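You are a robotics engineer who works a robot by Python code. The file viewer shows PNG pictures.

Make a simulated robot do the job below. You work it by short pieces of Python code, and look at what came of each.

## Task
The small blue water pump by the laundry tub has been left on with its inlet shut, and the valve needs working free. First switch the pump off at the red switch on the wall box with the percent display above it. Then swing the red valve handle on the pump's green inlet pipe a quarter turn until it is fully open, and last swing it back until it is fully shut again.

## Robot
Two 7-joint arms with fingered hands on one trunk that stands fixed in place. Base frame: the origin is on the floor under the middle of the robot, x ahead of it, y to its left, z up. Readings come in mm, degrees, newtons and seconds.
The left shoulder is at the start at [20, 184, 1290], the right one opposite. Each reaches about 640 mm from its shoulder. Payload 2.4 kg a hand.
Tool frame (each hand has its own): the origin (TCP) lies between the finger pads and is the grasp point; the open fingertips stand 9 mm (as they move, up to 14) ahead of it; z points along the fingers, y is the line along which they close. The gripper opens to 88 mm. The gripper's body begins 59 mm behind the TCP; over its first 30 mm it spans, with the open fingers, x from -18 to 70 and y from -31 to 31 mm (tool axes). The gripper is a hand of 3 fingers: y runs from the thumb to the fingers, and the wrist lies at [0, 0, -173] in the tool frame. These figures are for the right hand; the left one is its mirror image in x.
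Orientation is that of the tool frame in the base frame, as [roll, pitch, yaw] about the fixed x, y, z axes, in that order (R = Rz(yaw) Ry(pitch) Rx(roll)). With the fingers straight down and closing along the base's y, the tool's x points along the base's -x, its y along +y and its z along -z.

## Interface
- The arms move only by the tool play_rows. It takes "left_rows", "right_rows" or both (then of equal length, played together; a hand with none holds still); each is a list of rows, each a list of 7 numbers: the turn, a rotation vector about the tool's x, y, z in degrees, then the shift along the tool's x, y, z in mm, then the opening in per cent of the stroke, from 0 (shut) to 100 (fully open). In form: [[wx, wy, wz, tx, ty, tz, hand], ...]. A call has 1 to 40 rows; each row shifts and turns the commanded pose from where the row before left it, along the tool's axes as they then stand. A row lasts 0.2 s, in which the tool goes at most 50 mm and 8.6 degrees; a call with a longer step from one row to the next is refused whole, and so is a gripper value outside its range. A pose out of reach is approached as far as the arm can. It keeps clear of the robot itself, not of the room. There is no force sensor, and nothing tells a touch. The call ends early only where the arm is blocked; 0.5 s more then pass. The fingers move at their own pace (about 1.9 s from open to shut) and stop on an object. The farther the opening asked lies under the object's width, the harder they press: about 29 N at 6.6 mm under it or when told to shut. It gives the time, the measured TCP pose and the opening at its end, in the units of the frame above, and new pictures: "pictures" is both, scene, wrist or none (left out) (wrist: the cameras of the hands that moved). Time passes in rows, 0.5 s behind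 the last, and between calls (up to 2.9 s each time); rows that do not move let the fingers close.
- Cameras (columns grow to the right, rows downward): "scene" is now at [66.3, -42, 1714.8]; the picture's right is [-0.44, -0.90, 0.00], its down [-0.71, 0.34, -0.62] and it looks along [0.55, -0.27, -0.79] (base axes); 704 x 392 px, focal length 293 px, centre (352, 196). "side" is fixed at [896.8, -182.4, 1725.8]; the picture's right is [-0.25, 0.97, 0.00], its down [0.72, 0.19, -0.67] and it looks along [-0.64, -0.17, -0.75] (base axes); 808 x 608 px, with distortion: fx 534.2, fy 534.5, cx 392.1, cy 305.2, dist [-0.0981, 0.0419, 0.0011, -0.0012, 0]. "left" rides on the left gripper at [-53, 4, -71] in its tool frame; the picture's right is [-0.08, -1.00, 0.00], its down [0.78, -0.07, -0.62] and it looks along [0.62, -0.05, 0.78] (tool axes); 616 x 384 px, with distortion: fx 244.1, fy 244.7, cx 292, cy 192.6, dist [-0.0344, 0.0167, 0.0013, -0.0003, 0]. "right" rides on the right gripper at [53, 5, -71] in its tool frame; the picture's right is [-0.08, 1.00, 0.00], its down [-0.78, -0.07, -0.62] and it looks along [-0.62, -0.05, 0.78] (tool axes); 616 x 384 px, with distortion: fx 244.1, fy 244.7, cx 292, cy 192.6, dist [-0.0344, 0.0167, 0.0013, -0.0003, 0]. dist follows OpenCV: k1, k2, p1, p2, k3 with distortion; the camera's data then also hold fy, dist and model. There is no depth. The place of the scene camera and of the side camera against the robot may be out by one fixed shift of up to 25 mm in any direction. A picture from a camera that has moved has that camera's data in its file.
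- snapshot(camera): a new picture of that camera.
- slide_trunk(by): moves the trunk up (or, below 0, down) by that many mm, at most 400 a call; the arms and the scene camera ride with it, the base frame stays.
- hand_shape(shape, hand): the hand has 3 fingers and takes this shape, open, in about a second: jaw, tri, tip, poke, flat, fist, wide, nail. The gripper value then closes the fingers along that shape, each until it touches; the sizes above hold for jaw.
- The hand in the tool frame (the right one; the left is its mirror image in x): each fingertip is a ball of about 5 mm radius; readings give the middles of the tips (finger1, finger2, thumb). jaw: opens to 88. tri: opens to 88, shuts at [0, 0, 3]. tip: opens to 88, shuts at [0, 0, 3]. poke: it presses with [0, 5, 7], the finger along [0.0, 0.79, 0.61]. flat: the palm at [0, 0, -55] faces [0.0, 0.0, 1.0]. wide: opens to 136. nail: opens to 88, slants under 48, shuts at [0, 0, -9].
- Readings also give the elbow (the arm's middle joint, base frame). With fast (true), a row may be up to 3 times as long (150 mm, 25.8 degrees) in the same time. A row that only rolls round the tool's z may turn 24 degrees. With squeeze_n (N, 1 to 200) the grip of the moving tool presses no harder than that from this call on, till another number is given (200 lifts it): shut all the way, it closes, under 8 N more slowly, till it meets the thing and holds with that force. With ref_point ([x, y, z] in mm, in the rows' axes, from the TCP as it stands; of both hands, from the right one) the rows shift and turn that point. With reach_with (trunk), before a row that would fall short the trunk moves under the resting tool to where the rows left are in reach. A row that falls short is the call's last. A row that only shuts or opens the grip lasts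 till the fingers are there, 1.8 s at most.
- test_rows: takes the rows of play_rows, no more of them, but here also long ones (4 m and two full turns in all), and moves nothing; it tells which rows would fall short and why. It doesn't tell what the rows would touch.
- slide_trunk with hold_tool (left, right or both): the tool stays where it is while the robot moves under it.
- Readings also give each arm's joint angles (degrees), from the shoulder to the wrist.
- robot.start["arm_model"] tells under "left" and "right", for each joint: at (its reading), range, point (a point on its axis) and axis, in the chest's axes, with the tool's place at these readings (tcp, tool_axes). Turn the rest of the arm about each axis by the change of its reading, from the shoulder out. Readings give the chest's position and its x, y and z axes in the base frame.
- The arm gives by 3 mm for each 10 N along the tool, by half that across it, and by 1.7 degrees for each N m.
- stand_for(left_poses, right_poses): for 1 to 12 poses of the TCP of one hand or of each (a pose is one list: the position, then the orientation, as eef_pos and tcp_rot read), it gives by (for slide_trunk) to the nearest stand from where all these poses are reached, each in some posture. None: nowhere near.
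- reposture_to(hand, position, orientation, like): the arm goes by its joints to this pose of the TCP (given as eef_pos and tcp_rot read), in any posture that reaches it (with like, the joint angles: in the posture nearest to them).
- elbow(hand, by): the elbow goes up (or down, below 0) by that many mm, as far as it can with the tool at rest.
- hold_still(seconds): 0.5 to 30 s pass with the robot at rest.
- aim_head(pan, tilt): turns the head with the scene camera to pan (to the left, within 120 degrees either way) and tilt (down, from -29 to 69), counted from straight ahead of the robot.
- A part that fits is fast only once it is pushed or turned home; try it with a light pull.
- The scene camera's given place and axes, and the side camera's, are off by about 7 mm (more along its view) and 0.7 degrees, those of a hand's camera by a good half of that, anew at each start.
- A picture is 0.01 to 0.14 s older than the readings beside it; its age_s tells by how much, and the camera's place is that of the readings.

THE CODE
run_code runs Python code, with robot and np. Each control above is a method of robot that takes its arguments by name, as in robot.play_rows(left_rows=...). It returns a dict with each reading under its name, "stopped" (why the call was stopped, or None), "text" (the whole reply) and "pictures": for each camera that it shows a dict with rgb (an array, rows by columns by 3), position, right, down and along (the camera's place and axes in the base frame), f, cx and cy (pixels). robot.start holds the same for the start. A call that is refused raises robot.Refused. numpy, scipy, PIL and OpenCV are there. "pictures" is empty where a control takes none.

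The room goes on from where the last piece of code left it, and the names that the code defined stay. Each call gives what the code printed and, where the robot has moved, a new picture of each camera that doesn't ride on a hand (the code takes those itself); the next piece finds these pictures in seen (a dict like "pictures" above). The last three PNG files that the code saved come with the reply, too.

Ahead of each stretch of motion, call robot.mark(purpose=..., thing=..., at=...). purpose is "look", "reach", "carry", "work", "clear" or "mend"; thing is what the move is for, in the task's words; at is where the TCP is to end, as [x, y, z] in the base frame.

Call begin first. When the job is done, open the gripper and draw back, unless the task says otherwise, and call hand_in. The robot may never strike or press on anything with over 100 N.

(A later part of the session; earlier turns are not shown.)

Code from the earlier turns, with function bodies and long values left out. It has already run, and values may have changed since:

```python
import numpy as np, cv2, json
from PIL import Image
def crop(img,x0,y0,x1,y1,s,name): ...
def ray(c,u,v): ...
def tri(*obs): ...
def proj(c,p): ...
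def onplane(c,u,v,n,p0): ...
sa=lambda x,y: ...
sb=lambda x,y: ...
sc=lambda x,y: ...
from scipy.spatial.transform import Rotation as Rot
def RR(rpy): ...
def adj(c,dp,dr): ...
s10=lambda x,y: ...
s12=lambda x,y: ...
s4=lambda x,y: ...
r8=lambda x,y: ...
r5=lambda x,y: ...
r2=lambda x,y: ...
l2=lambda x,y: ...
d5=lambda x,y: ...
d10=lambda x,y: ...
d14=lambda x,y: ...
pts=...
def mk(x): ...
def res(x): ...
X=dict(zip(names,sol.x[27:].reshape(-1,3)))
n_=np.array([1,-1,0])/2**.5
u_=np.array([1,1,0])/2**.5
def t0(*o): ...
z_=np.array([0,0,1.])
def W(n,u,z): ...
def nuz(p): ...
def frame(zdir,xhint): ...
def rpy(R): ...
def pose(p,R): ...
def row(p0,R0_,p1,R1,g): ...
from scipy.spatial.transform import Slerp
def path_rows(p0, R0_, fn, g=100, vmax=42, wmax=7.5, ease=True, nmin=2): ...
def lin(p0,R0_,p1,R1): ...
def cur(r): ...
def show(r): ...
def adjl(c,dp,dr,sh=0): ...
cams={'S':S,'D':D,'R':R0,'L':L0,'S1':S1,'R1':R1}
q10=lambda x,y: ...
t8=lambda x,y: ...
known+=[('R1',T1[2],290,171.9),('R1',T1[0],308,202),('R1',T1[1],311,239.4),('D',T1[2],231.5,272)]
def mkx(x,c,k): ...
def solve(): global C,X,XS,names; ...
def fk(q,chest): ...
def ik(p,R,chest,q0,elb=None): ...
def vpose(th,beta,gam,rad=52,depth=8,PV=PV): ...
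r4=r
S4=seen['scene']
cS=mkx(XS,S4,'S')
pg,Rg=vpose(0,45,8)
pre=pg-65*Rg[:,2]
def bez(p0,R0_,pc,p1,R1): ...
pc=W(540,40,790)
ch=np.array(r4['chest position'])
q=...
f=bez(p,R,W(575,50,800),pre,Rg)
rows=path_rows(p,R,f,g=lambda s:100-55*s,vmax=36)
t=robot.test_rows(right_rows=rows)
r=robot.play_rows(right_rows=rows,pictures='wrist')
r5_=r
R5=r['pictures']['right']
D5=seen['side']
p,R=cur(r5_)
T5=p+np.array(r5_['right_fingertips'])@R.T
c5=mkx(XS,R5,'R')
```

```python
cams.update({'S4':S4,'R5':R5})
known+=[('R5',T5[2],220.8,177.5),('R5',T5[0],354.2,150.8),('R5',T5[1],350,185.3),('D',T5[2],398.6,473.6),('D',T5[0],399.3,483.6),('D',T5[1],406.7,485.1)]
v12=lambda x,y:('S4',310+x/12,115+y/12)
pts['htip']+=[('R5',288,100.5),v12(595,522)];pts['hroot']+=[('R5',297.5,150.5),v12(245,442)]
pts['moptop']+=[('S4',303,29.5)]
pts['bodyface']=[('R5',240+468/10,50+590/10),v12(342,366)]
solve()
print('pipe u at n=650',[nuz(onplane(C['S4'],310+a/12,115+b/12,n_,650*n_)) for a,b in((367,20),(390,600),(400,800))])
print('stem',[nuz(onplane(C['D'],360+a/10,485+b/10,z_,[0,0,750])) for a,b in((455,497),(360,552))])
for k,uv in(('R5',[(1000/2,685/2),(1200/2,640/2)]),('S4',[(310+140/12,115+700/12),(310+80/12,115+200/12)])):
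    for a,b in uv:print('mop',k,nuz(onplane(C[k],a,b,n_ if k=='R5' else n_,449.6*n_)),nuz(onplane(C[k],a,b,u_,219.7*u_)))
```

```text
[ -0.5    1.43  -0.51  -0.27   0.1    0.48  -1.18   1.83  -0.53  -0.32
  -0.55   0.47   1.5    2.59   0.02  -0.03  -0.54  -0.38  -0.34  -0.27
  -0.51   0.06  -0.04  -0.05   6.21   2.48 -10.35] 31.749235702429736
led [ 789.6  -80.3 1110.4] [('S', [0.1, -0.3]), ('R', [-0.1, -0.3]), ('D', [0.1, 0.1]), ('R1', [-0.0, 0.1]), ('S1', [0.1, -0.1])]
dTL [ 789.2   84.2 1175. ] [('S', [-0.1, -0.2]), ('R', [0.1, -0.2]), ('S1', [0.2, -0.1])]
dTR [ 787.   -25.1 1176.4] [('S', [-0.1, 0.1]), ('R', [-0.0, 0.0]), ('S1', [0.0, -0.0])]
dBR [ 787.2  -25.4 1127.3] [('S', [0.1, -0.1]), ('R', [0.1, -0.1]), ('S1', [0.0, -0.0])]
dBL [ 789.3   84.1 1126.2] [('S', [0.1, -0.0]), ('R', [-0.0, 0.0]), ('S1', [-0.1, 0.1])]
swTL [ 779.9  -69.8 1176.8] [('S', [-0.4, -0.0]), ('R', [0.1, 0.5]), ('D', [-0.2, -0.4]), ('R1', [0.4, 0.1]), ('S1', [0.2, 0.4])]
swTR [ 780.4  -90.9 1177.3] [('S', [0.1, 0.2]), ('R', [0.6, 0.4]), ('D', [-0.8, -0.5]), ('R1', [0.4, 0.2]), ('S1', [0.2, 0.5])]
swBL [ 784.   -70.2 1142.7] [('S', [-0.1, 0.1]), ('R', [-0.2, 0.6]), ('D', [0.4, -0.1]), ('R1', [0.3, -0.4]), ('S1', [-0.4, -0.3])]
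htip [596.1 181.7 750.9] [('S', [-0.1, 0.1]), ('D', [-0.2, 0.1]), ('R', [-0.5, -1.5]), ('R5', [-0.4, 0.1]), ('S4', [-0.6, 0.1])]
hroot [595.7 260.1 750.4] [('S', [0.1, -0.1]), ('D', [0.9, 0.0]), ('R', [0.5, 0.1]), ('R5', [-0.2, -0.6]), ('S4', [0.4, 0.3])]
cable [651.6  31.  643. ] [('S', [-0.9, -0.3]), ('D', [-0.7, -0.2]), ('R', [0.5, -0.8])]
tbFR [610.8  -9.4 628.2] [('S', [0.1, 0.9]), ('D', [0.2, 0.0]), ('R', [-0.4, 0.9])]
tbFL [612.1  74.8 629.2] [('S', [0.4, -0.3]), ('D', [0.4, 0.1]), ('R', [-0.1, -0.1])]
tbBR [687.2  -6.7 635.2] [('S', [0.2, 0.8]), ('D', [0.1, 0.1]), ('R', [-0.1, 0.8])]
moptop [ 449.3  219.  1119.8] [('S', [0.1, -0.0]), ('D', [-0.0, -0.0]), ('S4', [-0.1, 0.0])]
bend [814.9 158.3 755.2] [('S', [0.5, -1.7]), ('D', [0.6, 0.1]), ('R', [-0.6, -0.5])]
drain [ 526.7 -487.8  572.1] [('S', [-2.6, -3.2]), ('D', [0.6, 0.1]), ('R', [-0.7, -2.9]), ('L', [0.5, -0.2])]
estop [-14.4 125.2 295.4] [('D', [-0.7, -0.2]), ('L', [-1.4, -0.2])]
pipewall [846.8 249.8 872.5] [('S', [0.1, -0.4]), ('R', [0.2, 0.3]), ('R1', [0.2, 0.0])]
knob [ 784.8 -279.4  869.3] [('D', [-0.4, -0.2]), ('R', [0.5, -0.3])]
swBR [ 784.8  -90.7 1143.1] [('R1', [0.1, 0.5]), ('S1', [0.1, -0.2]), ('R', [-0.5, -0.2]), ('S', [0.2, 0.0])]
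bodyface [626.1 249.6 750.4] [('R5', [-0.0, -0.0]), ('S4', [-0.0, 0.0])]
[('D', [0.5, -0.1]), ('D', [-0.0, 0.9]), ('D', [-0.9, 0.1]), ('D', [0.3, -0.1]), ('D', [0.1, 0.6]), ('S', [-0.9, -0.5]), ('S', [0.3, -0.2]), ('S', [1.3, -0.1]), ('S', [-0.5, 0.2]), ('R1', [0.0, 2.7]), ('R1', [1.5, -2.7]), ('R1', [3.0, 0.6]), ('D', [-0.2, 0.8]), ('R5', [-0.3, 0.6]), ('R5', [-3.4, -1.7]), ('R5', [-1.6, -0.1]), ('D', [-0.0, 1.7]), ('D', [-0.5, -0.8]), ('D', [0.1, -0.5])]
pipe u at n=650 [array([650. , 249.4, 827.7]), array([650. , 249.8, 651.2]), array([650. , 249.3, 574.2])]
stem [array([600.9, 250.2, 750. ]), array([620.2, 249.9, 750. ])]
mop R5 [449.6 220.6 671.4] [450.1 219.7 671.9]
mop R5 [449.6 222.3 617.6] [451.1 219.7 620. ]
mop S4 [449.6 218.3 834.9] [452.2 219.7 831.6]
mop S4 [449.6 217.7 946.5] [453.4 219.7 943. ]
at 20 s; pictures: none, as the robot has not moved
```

```python
PV=np.array([596.,250,750.5])
def hp(th,rad=52,off=-1.0,k=None,dn=0):
    k=np.clip(th/90,0,1) if k is None else k
    a=np.radians(th);s=np.radians(14+29*k);pi=np.radians(44-24*k)
    h=W(0,-np.cos(a),np.sin(a));t=W(0,np.sin(a),np.cos(a))
    z=np.cos(pi)*np.cos(s)*n_-np.sin(pi)*h+np.cos(pi)*np.sin(s)*t
    return W(*PV)+rad*h+off*z+dn*n_,frame(z,h)
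mop=np.array([449.6,219.5])
def clear(p,R,q,ch):
    q,e=ik(p,R,ch,q);_,_,J,A=fk(q,ch)
    md=lambda P_:np.linalg.norm(np.array([P_@n_,P_@u_])-mop)-11
    hand=min(md(p-b*R[:,2])-32 for b in range(60,150,5))
    blk=min(md(p+R@[-48,y,z]) for y in(-10,10) for z in(-60,-100))
    wr=min(md(J[5]+s*A[5])-31 for s in(-42,0,42))
    fa=min(md(J[5]+(J[3]-J[5])*s)-38 for s in np.linspace(0.1,1,10))
    return q,e,[round(v) for v in(hand,blk,wr,fa)],nuz(J[3])
q=np.array(r5_['right_joint angles']);ch=np.array(r5_['chest position'])
for th in(0,15,30,45,60,75,90,98):
    q,e,c,el=clear(*hp(th),q,ch);print(th,q.round(0),round(e,1),c,el)
p,R=cur(r5_);pg,Rg=hp(0)
f=bez(p,R,pg-28*Rg[:,2],pg,Rg)
rows=path_rows(p,R,f,g=lambda s:45-7*s,vmax=16,wmax=5)+[[0,0,0,0,0,0,0]]
ps=[hp(th) for th in range(0,100,7)]
t=robot.test_rows(right_rows=rows+[row(*a,*b,0) for a,b in zip(ps[:-1],ps[1:])]);print(len(rows),t['text'])
assert t['text'].startswith('every row')
robot.mark(purpose='reach',thing='red valve handle',at=[float(a) for a in pg])
r=robot.play_rows(right_rows=rows,pictures='wrist');show(r)
r6=r;R6=r['pictures']['right'];print(nuz(pg))
Image.fromarray(R6['rgb']).resize((1232,768),Image.BICUBIC).save('a.png')
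```

```text
0 [  50.  -13. -123.   66.   58.   42. -110.] 0.0 [76, 59, 92, 97] [255.4  43.1 736.1]
15 [  51.  -16. -126.   73.   41.   41. -107.] 0.0 [72, 56, 97, 93] [249.6  51.5 741.5]
30 [  52.  -17. -129.   76.   26.   41. -108.] 0.0 [66, 54, 79, 86] [248.9  57.6 748.6]
45 [  54.  -16. -133.   77.   15.   42. -110.] 0.0 [59, 53, 61, 76] [252.2  60.8 755.8]
60 [  56.  -15. -137.   75.    5.   45. -112.] 0.0 [51, 54, 43, 65] [259.3  61.5 763.5]
75 [  59.  -13. -142.   71.   -2.   48. -116.] 0.0 [43, 56, 25, 53] [269.7  60.6 773.2]
90 [  62.  -10. -147.   64.   -7.   51. -119.] 0.0 [35, 59, 8, 40] [282.7  58.8 787.3]
98 [  67.  -10. -147.   58.  -16.   53. -118.] 0.0 [24, 55, -11, 25] [287.   63.6 804.5]
8 every row is in reach
right fingertips at the last pose, as now bent (base frame): [[607.0, -262.0, 810.0], [600.0, -263.0, 795.0], [604.0, -215.0, 798.0]]
stopped None t 23.0 tcp [ 561.3 -283.   749.6] nuz [597.  196.8 749.6] z [69.3 69.9 17.5] x [ 67.9 -71.5  16.8]
  right_finger_gap 9.8
  right_shape jaw
  right_fingertips [[7.8, 6.6, 2.4], [-8.7, 9.6, 3.3], [-0.1, -11.9, 1.6]]
  right_joint angles [45.2, -9.5, -132.7, 65.7, 64.1, 36.9, -106.2]
  chest position [1.2, -0.3, 879.8]
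  left_eef_pos [321.5, -58.3, 960.1]
  elbow nuz [257.2  25.2 724.4]
[595.3 197.3 750.3]
at 23 s; pictures: scene, side, a.png
```

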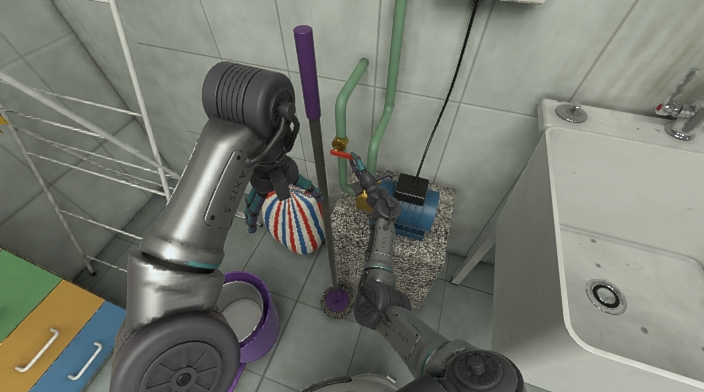

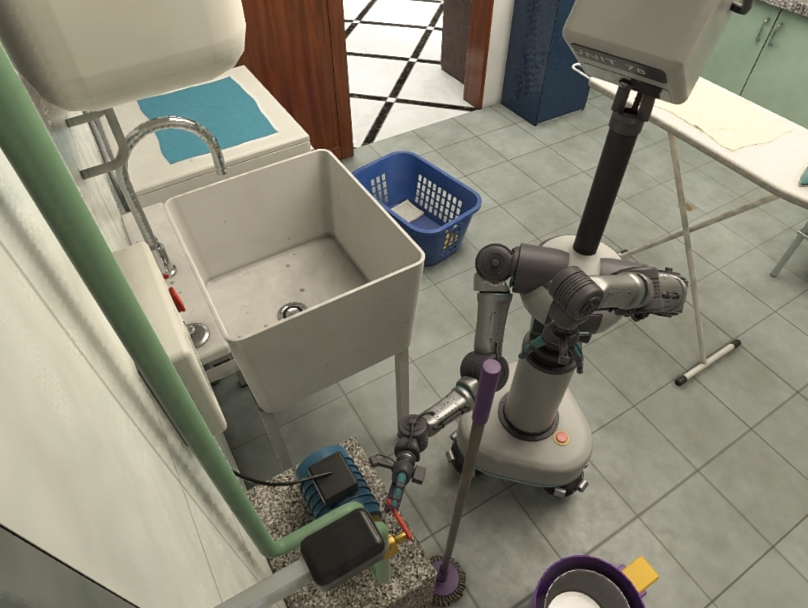

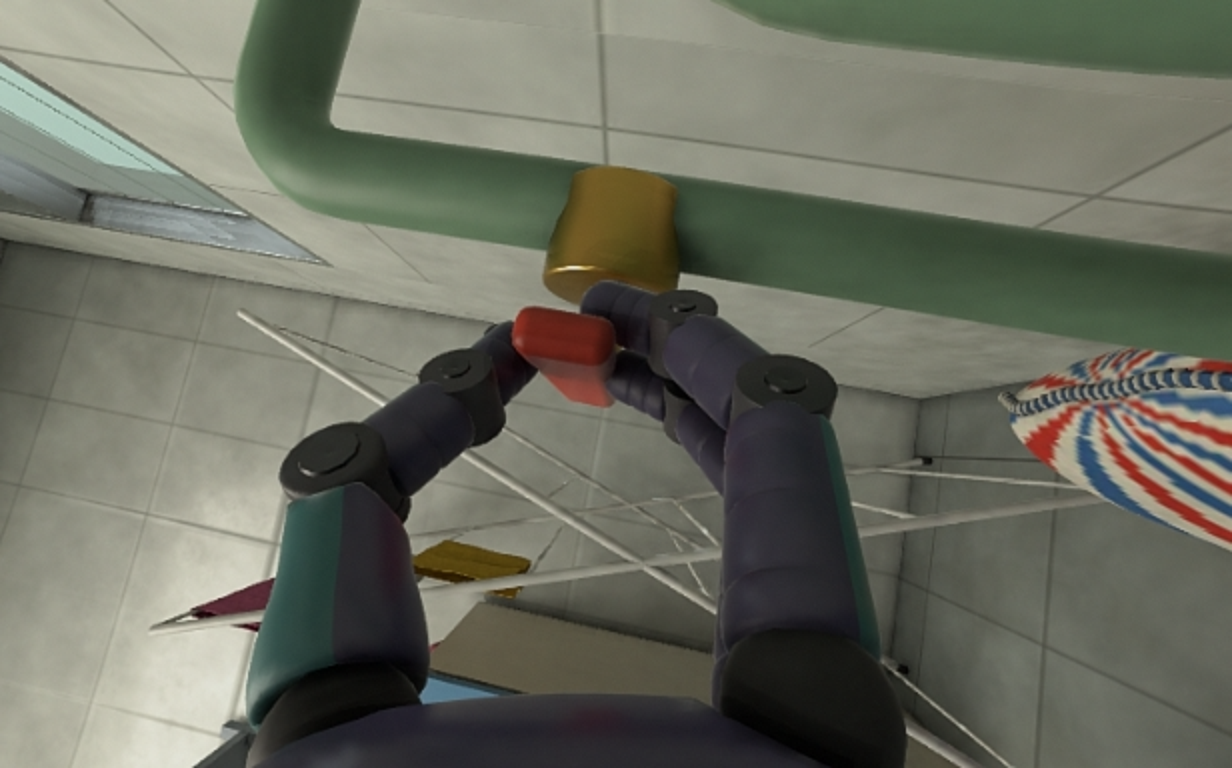

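```python
def hp(th,rad=52,off=0.5,dn=0,se=50,pe=10,thr=None):
    thr=np.clip(th,0,90) if thr is None else thr
    k=np.clip(thr/90,0,1)
    a=np.radians(thr);s=np.radians(14+(se-14)*k);pi=np.radians(44+(pe-44)*k)
    h=W(0,-np.cos(a),np.sin(a));t=W(0,np.sin(a),np.cos(a))
    z=np.cos(pi)*np.cos(s)*n_-np.sin(pi)*h+np.cos(pi)*np.sin(s)*t
    b=np.radians(th)
    return W(*PV)+rad*W(0,-np.cos(b),np.sin(b))+off*z+dn*n_,frame(z,h)
ch=np.array(r6['chest position'])
for se,pe in((46,5),(48,10),(50,10),(52,15),(52,5)):
    q=np.array(r6['right_joint angles']);print('--',se,pe)
    for th in(0,15,30,45,60,75,90,98):
        q,e,c,el=clear(*hp(th,se=se,pe=pe),q,ch)
        if th>=60:
            _,_,J,A=fk(q,ch);print(th,q.round(0),round(e,1),c,el,nuz(J[5]),nuz(A[5]*100))
# size of the wrist housing from the side picture
D6=seen['side'];crop(D6['rgb'],350,330,530,570,5,'a.png')
_,_,J,A=fk(r6['right_joint angles'],ch)
print(proj(C['D'],[J[5],J[5]+42*A[5],J[5]-42*A[5]]),np.linalg.norm(J[5]-C['D']['position']),(J[5]-C['D']['position'])@C['D']['along'],nuz(A[5]*100))
```

```text
-- 46 5
60 [  49.  -12. -145.   73.   19.   31. -116.] 0.0 [46, 52, 42, 63] [257.4  46.  741.7] [462.1 115.1 794.3] [-40.6  49.   77.1]
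75 [  51.  -10. -147.   70.   18.   33. -126.] 0.0 [42, 58, 34, 57] [266.5  45.4 748.8] [467.7 121.2 805.5] [-44.1  52.1  73.1]
90 [  55.   -9. -147.   66.   17.   38. -137.] 0.0 [41, 66, 30, 52] [276.8  46.9 761.1] [476.5 126.3 817.6] [-45.1  52.3  72.3]
98 [  56.   -9. -147.   63.   16.   36. -137.] 0.0 [36, 63, 22, 46] [277.7  48.9 764.9] [476.5 133.6 817.1] [-45.   52.2  72.5]
-- 48 10
60 [  50.  -10. -146.   73.   18.   35. -114.] 0.0 [51, 55, 46, 68] [263.3  43.  743. ] [467.  109.5 802. ] [-42.4  51.9  74.2]
75 [  53.   -9. -147.   70.   15.   39. -123.] 0.0 [47, 61, 38, 61] [272.4  44.7 753.6] [473.1 116.4 816.9] [-45.2  55.6  69.8]
90 [  57.   -8. -147.   65.   13.   44. -133.] 0.0 [45, 69, 31, 55] [283.3  47.2 769.2] [482.2 123.7 832.6] [-46.4  57.7  67.2]
98 [  58.   -8. -147.   63.   12.   42. -133.] 0.0 [41, 65, 24, 49] [284.1  49.1 773.1] [482.2 131.  832. ] [-46.5  57.8  67.1]
-- 50 10
60 [  49.   -9. -147.   73.   21.   36. -116.] 0.0 [53, 58, 50, 70] [266.   39.3 741.2] [469.3 106.9 800.5] [-43.1  49.8  75.3]
75 [  53.   -8. -147.   70.   18.   40. -126.] 0.0 [50, 64, 43, 65] [275.2  42.2 753.3] [476.4 113.  816. ] [-44.9  52.4  72.4]
90 [  57.   -6. -147.   64.   16.   46. -135.] 0.0 [50, 72, 37, 60] [287.1  44.4 770. ] [486.7 119.8 832.6] [-46.   54.7  69.9]
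98 [  59.   -7. -147.   62.   15.   44. -135.] 0.0 [45, 69, 30, 53] [287.9  46.4 773.9] [486.7 127.1 832. ] [-46.   54.7  69.9]
-- 52 15
60 [  50.   -8. -147.   73.   20.   41. -115.] 0.0 [58, 62, 54, 75] [272.  37. 744.] [474.7 101.9 808.3] [-44.3  51.6  73.3]
75 [  55.   -7. -147.   69.   16.   46. -124.] 0.0 [55, 68, 46, 69] [281.9  41.4 759.6] [482.5 109.2 827.3] [-45.8  55.3  69.6]
90 [  60.   -5. -147.   62.   12.   52. -133.] 0.0 [54, 76, 38, 62] [294.7  44.3 780.4] [493.3 118.7 847.2] [-46.9  59.   65.8]
98 [  61.   -5. -147.   60.   11.   50. -133.] 0.0 [49, 72, 31, 55] [295.4  46.2 784.4] [493.3 125.9 846.7] [-47.   59.   65.6]
-- 52 5
60 [  48.   -9. -147.   72.   28.   32. -122.] 0.0 [53, 58, 53, 70] [265.1  36.2 737. ] [469.  107.2 789.8] [-41.3  40.9  81.4]
75 [  51.   -7. -147.   69.   28.   37. -133.] 0.0 [52, 67, 50, 67] [274.9  38.1 748.1] [477.8 110.8 802.7] [-42.4  41.1  80.7]
90 [  56.   -5. -147.   63.   26.   43. -143.] 0.0 [54, 76, 48, 65] [288.3  38.6 763.4] [490.1 114.5 817.6] [-43.1  42.5  79.6]
98 [  57.   -6. -147.   61.   26.   41. -144.] 0.0 [49, 73, 41, 59] [289.2  40.7 767.3] [490.1 121.8 817.1] [-42.5  42.1  80.2]
[[413.42524947 434.31618143]
 [412.37438542 420.87826495]
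 [414.42322121 447.10367125]] 1124.342291688708 1091.7387381757942 [ -4.4 -20.1  97.8]
at 23 s; pictures: a.png
```

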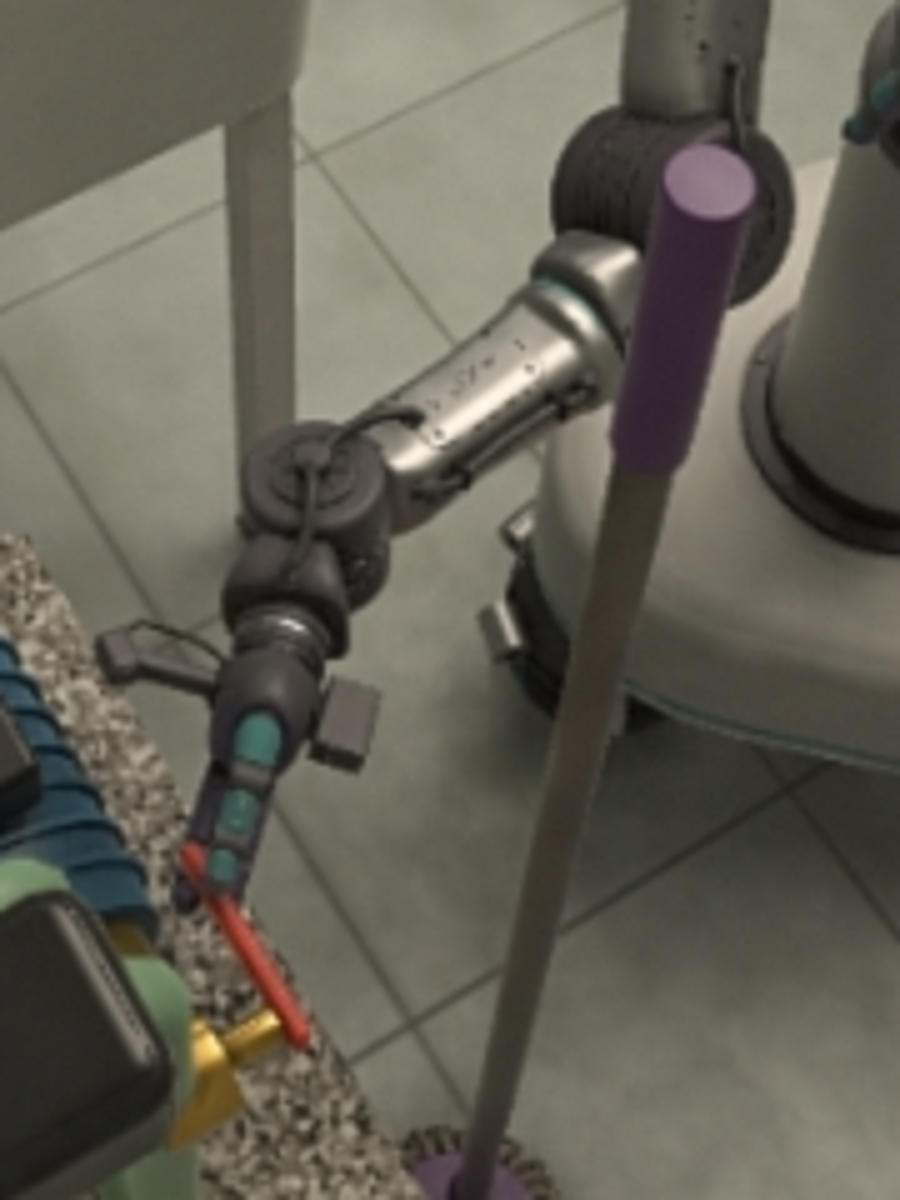

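```python
H=lambda th,**k:hp(th,**{**dict(off=-1.0,se=48,pe=10),**k})
def arc(ths,start,g=0,**k):
    ps=[start]+[H(t,**k) for t in ths]
    return [row(*a,*b,g) for a,b in zip(ps[:-1],ps[1:])],ps[-1]
def redmask(img):
    a=img.astype(int);return (a[...,0]>70)&(a[...,0]>1.75*a[...,1])&(a[...,0]>1.75*a[...,2])
def hmodel(th,c,shape,ss=6):
    a=np.radians(th);h=W(0,-np.cos(a),np.sin(a));t=W(0,np.sin(a),np.cos(a))
    return np.array([W(*PV)+l*h+w*t+k*n_ for l in(-10.5,68.5) for w in(-7.3,7.3) for k in(-2.8,2.8)])
def overlay(c,key,ths,box,s,name=None):
    cc=mkx(XS,c,key);x0,y0,x1,y1=box
    im=np.array(Image.fromarray(c['rgb'][y0:y1,x0:x1]).resize(((x1-x0)*s,(y1-y0)*s),Image.BICUBIC))
    for th,col in zip(ths,[(0,255,255),(255,255,0),(255,0,255),(0,255,0)]):
        uv=(proj(cc,hmodel(th,cc,None))-[x0,y0])*s
        cv2.polylines(im,[cv2.convexHull(uv.astype(np.int32))],True,col,1)
    if name:Image.fromarray(im).save(name)
    return im
def look(r,ths):
    Sx=robot.snapshot(camera='scene')['pictures']['scene'];Dx=robot.snapshot(camera='side')['pictures']['side']
    a=overlay(Sx,'S',ths,(305,105,385,185),9);b=overlay(Dx,'D',ths,(355,490,435,570),9)
    Image.fromarray(np.hstack([a,b])).save('b.png')
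    overlay(r['pictures']['right'],'R',ths,(140,20,480,300),4,'a.png')
    return Sx,Dx
robot.mark(purpose='work',thing='red valve handle',at=[float(a) for a in H(90)[0]])
rows,cmd=arc([2,5,8,10],(pg,Rg))
r=robot.play_rows(right_rows=rows,pictures='wrist');show(r);print(nuz(cmd[0]))
r7=r;_=look(r,[0,10])
```

```text
stopped None t 24.2 tcp [ 562.3 -283.3  756.1] nuz [597.9 197.3 756.1] z [72.3 68.1 11.7] x [ 61.7 -71.2  33.4]
  right_finger_gap 11.1
  right_shape jaw
  right_fingertips [[8.0, 5.0, 2.5], [-7.5, 11.0, 3.4], [0.2, -9.5, 0.9]]
  right_joint angles [45.2, -10.7, -135.0, 69.8, 52.8, 34.4, -104.7]
  chest position [1.6, -0.6, 879.8]
  left_eef_pos [322.2, -59.6, 959.8]
  elbow nuz [253.8  30.3 724.4]
[595.3 198.1 759.4]
at 24 s; pictures: scene, side, b.png, a.png
```

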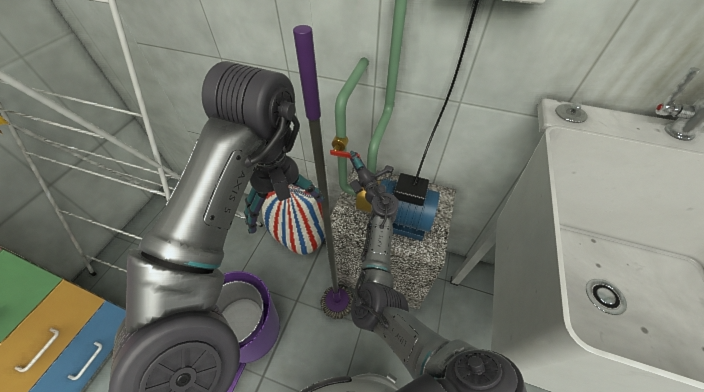

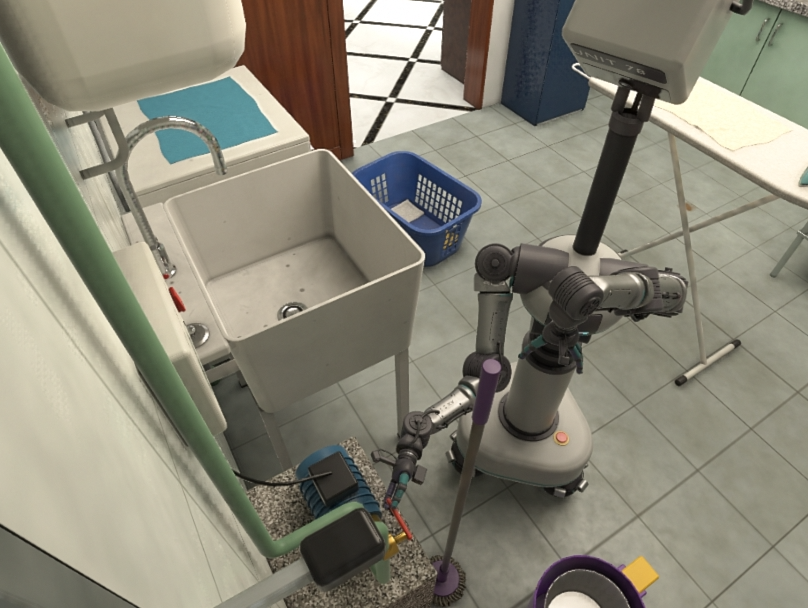

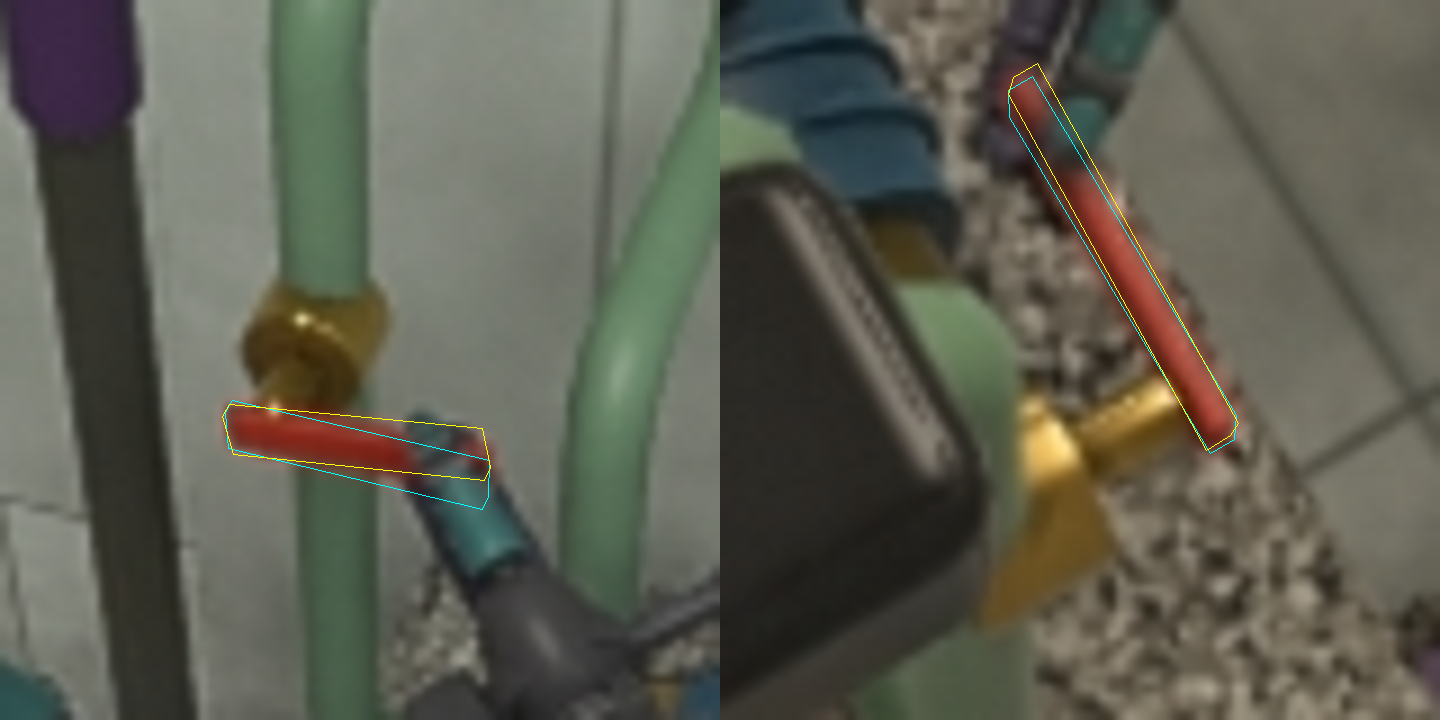

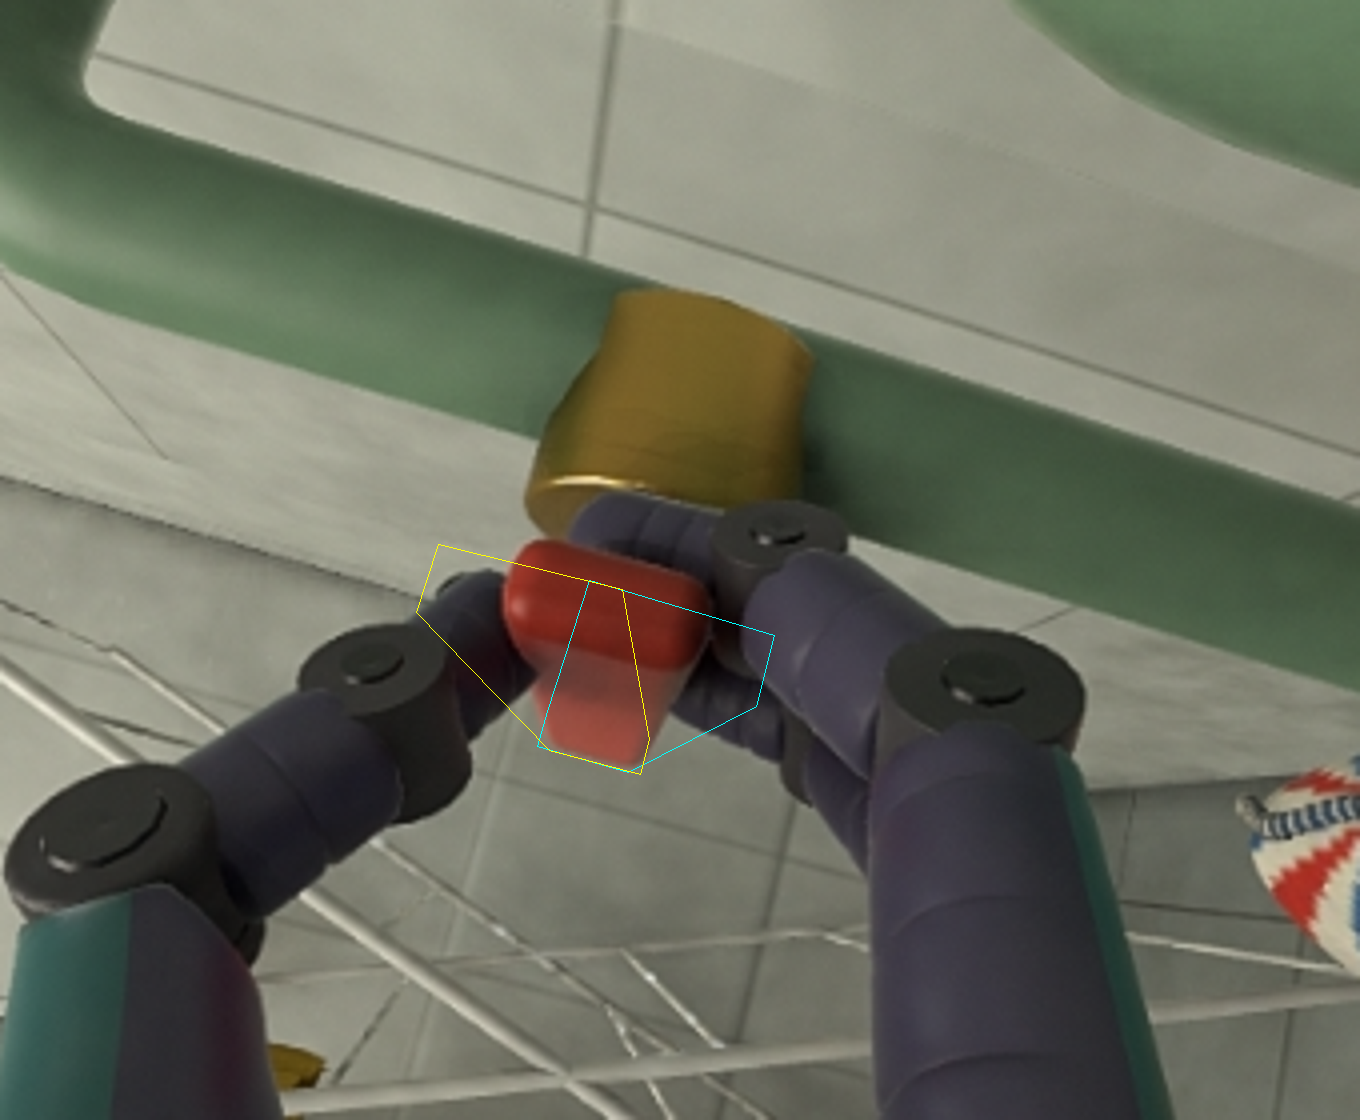

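```python
def lag(r,cmd,th):
    p,R=cur(r);a=np.radians(th);t=W(0,np.sin(a),np.cos(a))
    return round(float((cmd[0]-p)@t),1),nuz(cmd[0]-p)
rows,cmd=arc([13,17,20],cmd)
r=robot.play_rows(right_rows=rows,pictures='wrist');show(r);l=lag(r,cmd,20);print('lag',l)
th=20
if l[0]<5.2 and not r['stopped']:
    rows,cmd=arc([24,30,36,42,48,54,58],cmd);th=58
    r=robot.play_rows(right_rows=rows,pictures='wrist');show(r);print('lag',lag(r,cmd,th))
r8_=r;_=look(r,[th-10,th])
q=np.array(r['right_joint angles'])
for t_ in(th,75,90,98):
    q,e,c,el=clear(*H(t_),q,ch);print(t_,q.round(0),round(e,1),c,el)
```

```text
stopped None t 25.0 tcp [ 563.9 -281.6  764.5] nuz [597.9 199.6 764.5] z [74.4 66.5  7.2] x [ 55.6 -67.5  48.5]
  right_finger_gap 11.1
  right_shape jaw
  right_fingertips [[8.4, 2.7, 1.6], [-7.5, 11.0, 3.4], [0.2, -9.5, 0.9]]
  right_joint angles [45.9, -11.8, -136.7, 72.9, 42.0, 33.8, -103.7]
  chest position [1.6, -0.6, 879.8]
  left_eef_pos [322.3, -59.8, 959.7]
  elbow nuz [250.1  37.1 728. ]
lag (3.8, array([-2.6,  0.9,  3.7]))
stopped None t 27.0 tcp [ 581.5 -269.2  792.5] nuz [601.5 220.8 792.5] z [75.1 66.  -2.6] x [ 30.1 -30.8  90.3]
  right_finger_gap 8.8
  right_shape jaw
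  right_fingertips [[7.8, 1.5, -0.4], [-7.5, 5.2, 2.0], [-0.8, -1.6, -2.4]]
  right_joint angles [51.9, -12.3, -139.8, 72.5, 20.8, 36.0, -120.5]
  chest position [0.8, -0.7, 879.6]
  left_eef_pos [322.2, -59.2, 960.5]
  elbow nuz [262.5  49.  749.2]
lag (1.9, array([-6.3,  1. ,  2.1]))
58 [  52.  -14. -140.   74.   19.   37. -120.] 0.0 [51, 55, 51, 69] [256.2  52.6 748.6]
75 [  53.  -10. -145.   71.   15.   40. -125.] 0.0 [47, 61, 40, 62] [269.6  47.8 754.8]
90 [  57.   -8. -147.   66.   12.   45. -133.] 0.0 [45, 68, 32, 56] [282.4  47.3 768.1]
98 [  58.   -8. -147.   63.   12.   43. -133.] 0.0 [41, 65, 24, 49] [283.1  49.2 771.9]
at 27 s; pictures: scene, side, b.png, a.png
```

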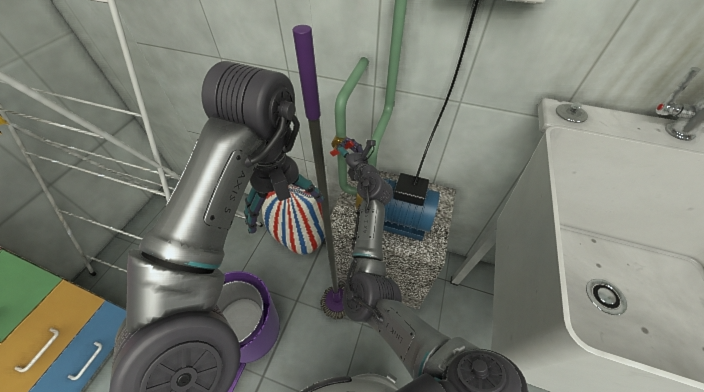

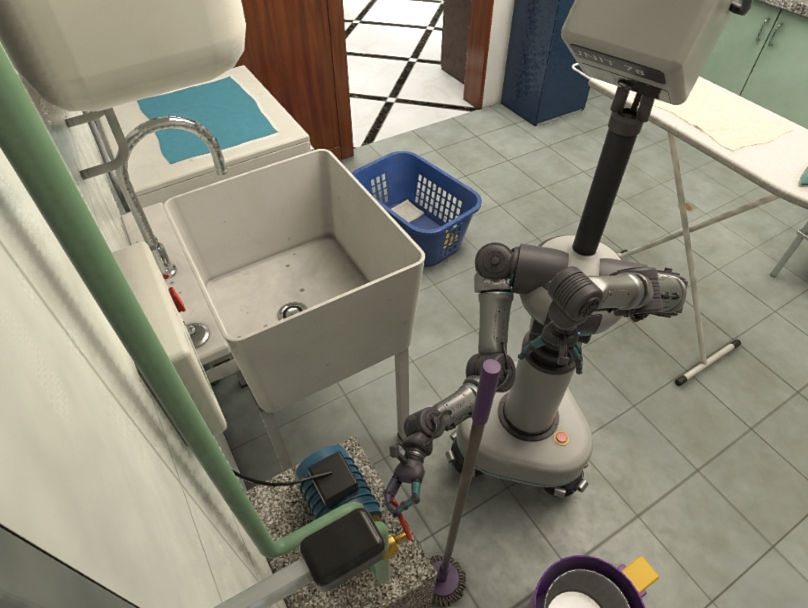

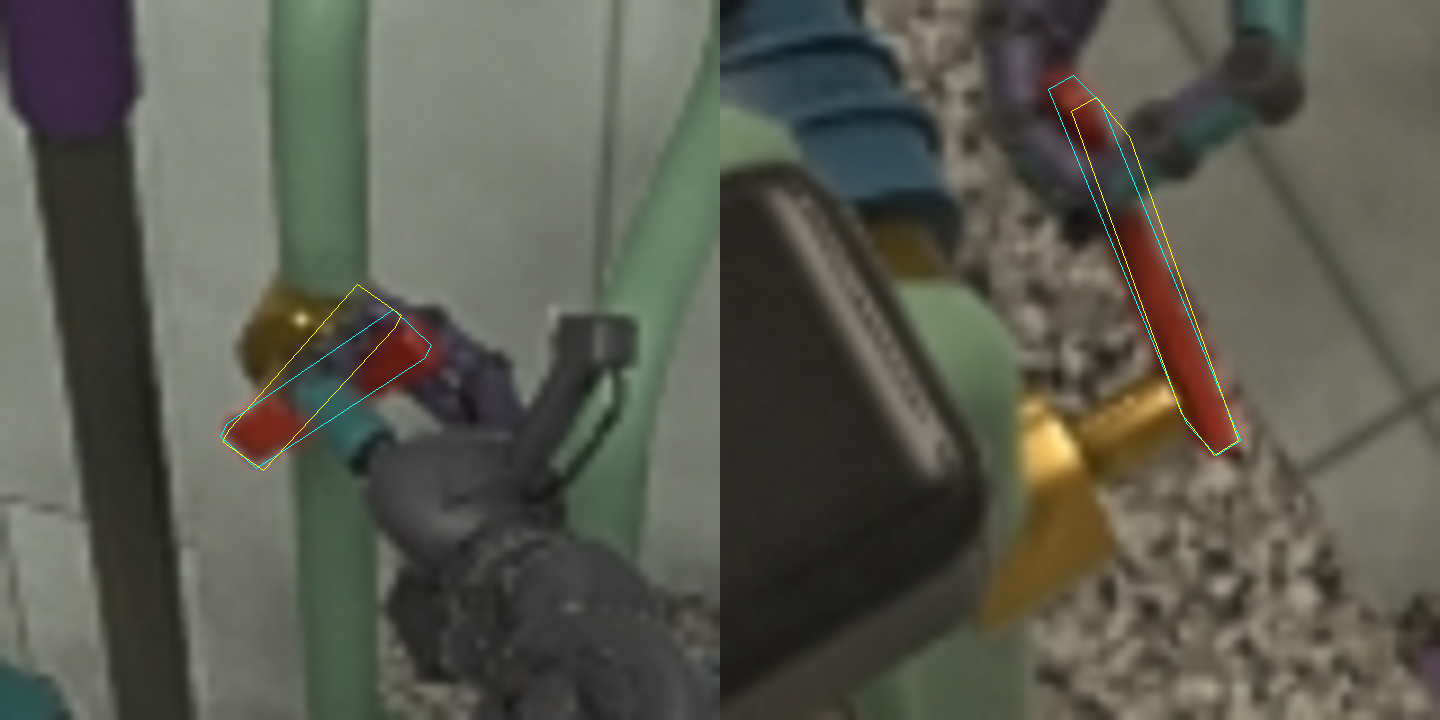

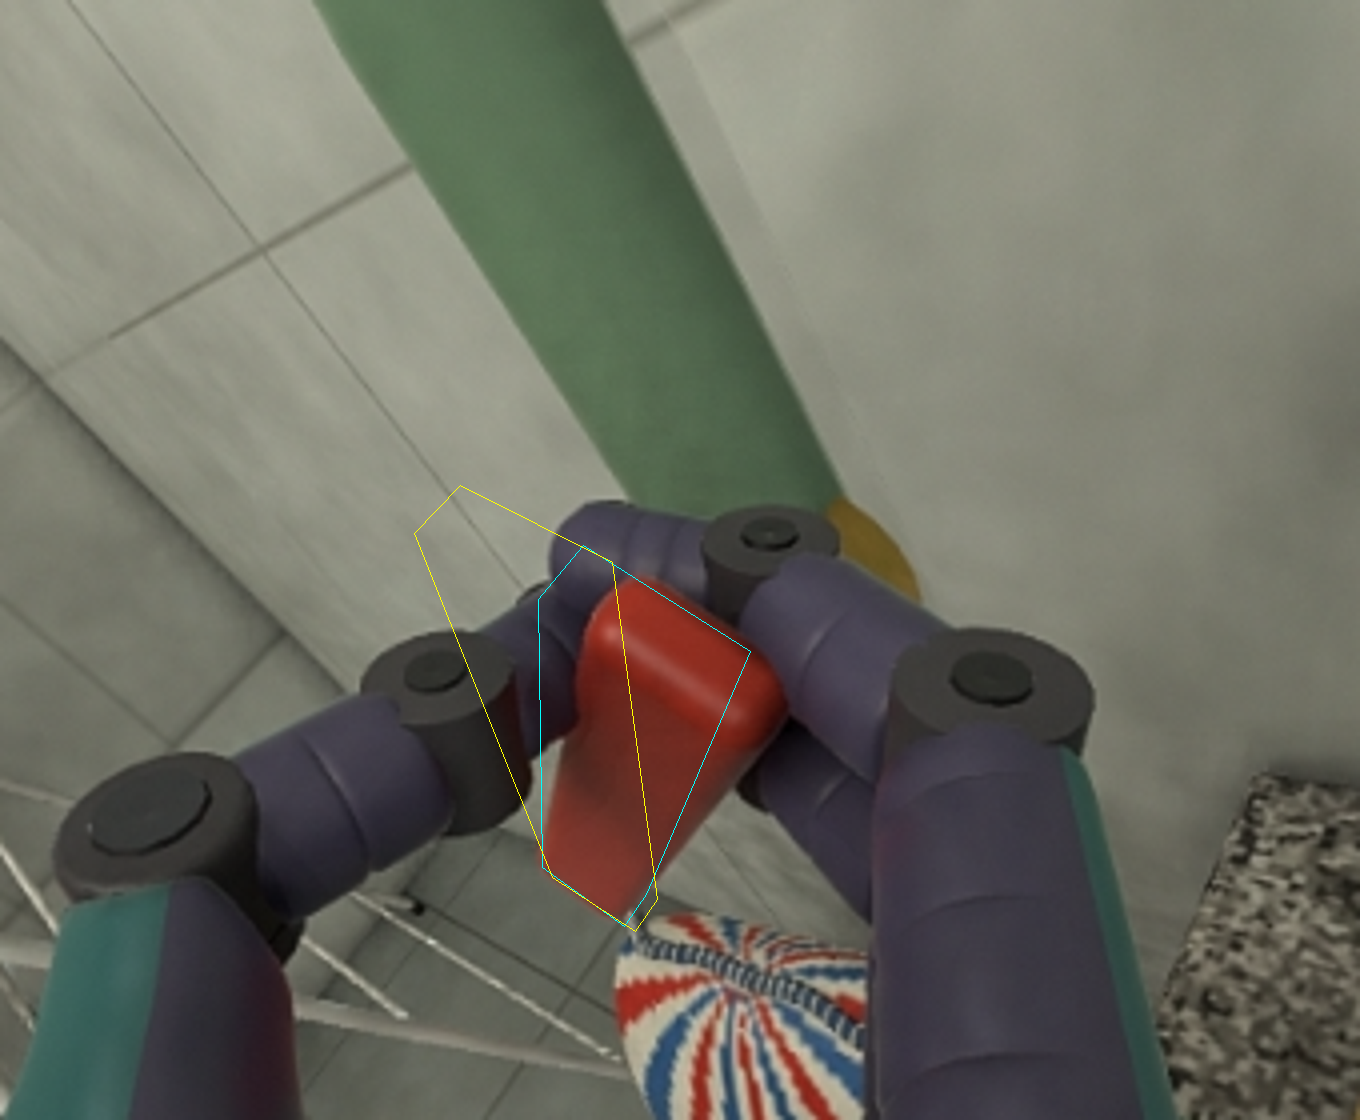

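```python
ths=[62,68,74,80,86,92,97,101,103]
rows,cmd2=arc(ths,cmd)
t=robot.test_rows(right_rows=rows);print(t['text'])
assert t['text'].startswith('every row')
robot.mark(purpose='work',thing='red valve handle',at=[float(a) for a in cmd2[0]])
r=robot.play_rows(right_rows=rows,pictures='wrist');cmd=cmd2;show(r);print('lag',lag(r,cmd,90))
r9=r;_=look(r,[80,90])
print(clear(*cur(r),np.array(r['right_joint angles']),np.array(r['chest position'])))
```

```text
every row is in reach
right fingertips at the last pose, as now bent (base frame): [[606.0, -238.0, 808.0], [605.0, -241.0, 792.0], [602.0, -234.0, 800.0]]
stopped None t 29.3 tcp [ 607.8 -244.6  802.5] nuz [602.7 256.8 802.5] z [ 65.7  73.4 -17. ] x [10.7 13.3 98.5]
  right_finger_gap 0.0
  right_shape jaw
  right_fingertips [[8.1, -1.3, -2.3], [-8.0, 1.3, 0.1], [0.0, 7.0, -6.1]]
  right_joint angles [62.5, -10.4, -137.6, 60.2, 10.1, 42.8, -142.1]
  chest position [0.3, -1.0, 879.8]
  left_eef_pos [321.8, -59.3, 960.7]
  elbow nuz [281.7  58.  786.4]
lag (4.1, array([-7.4,  4.1, -1.2]))
(array([  62.6030386 ,  -10.12405193, -137.49255183,   59.22460795,
         10.2964944 ,   42.1494879 , -142.20833508]), np.float64(0.00038975004744636613), [46, 72, 30, 50], array([283.7,  56.7, 787.5]))
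at 29 s; pictures: scene, side, b.png, a.png
```

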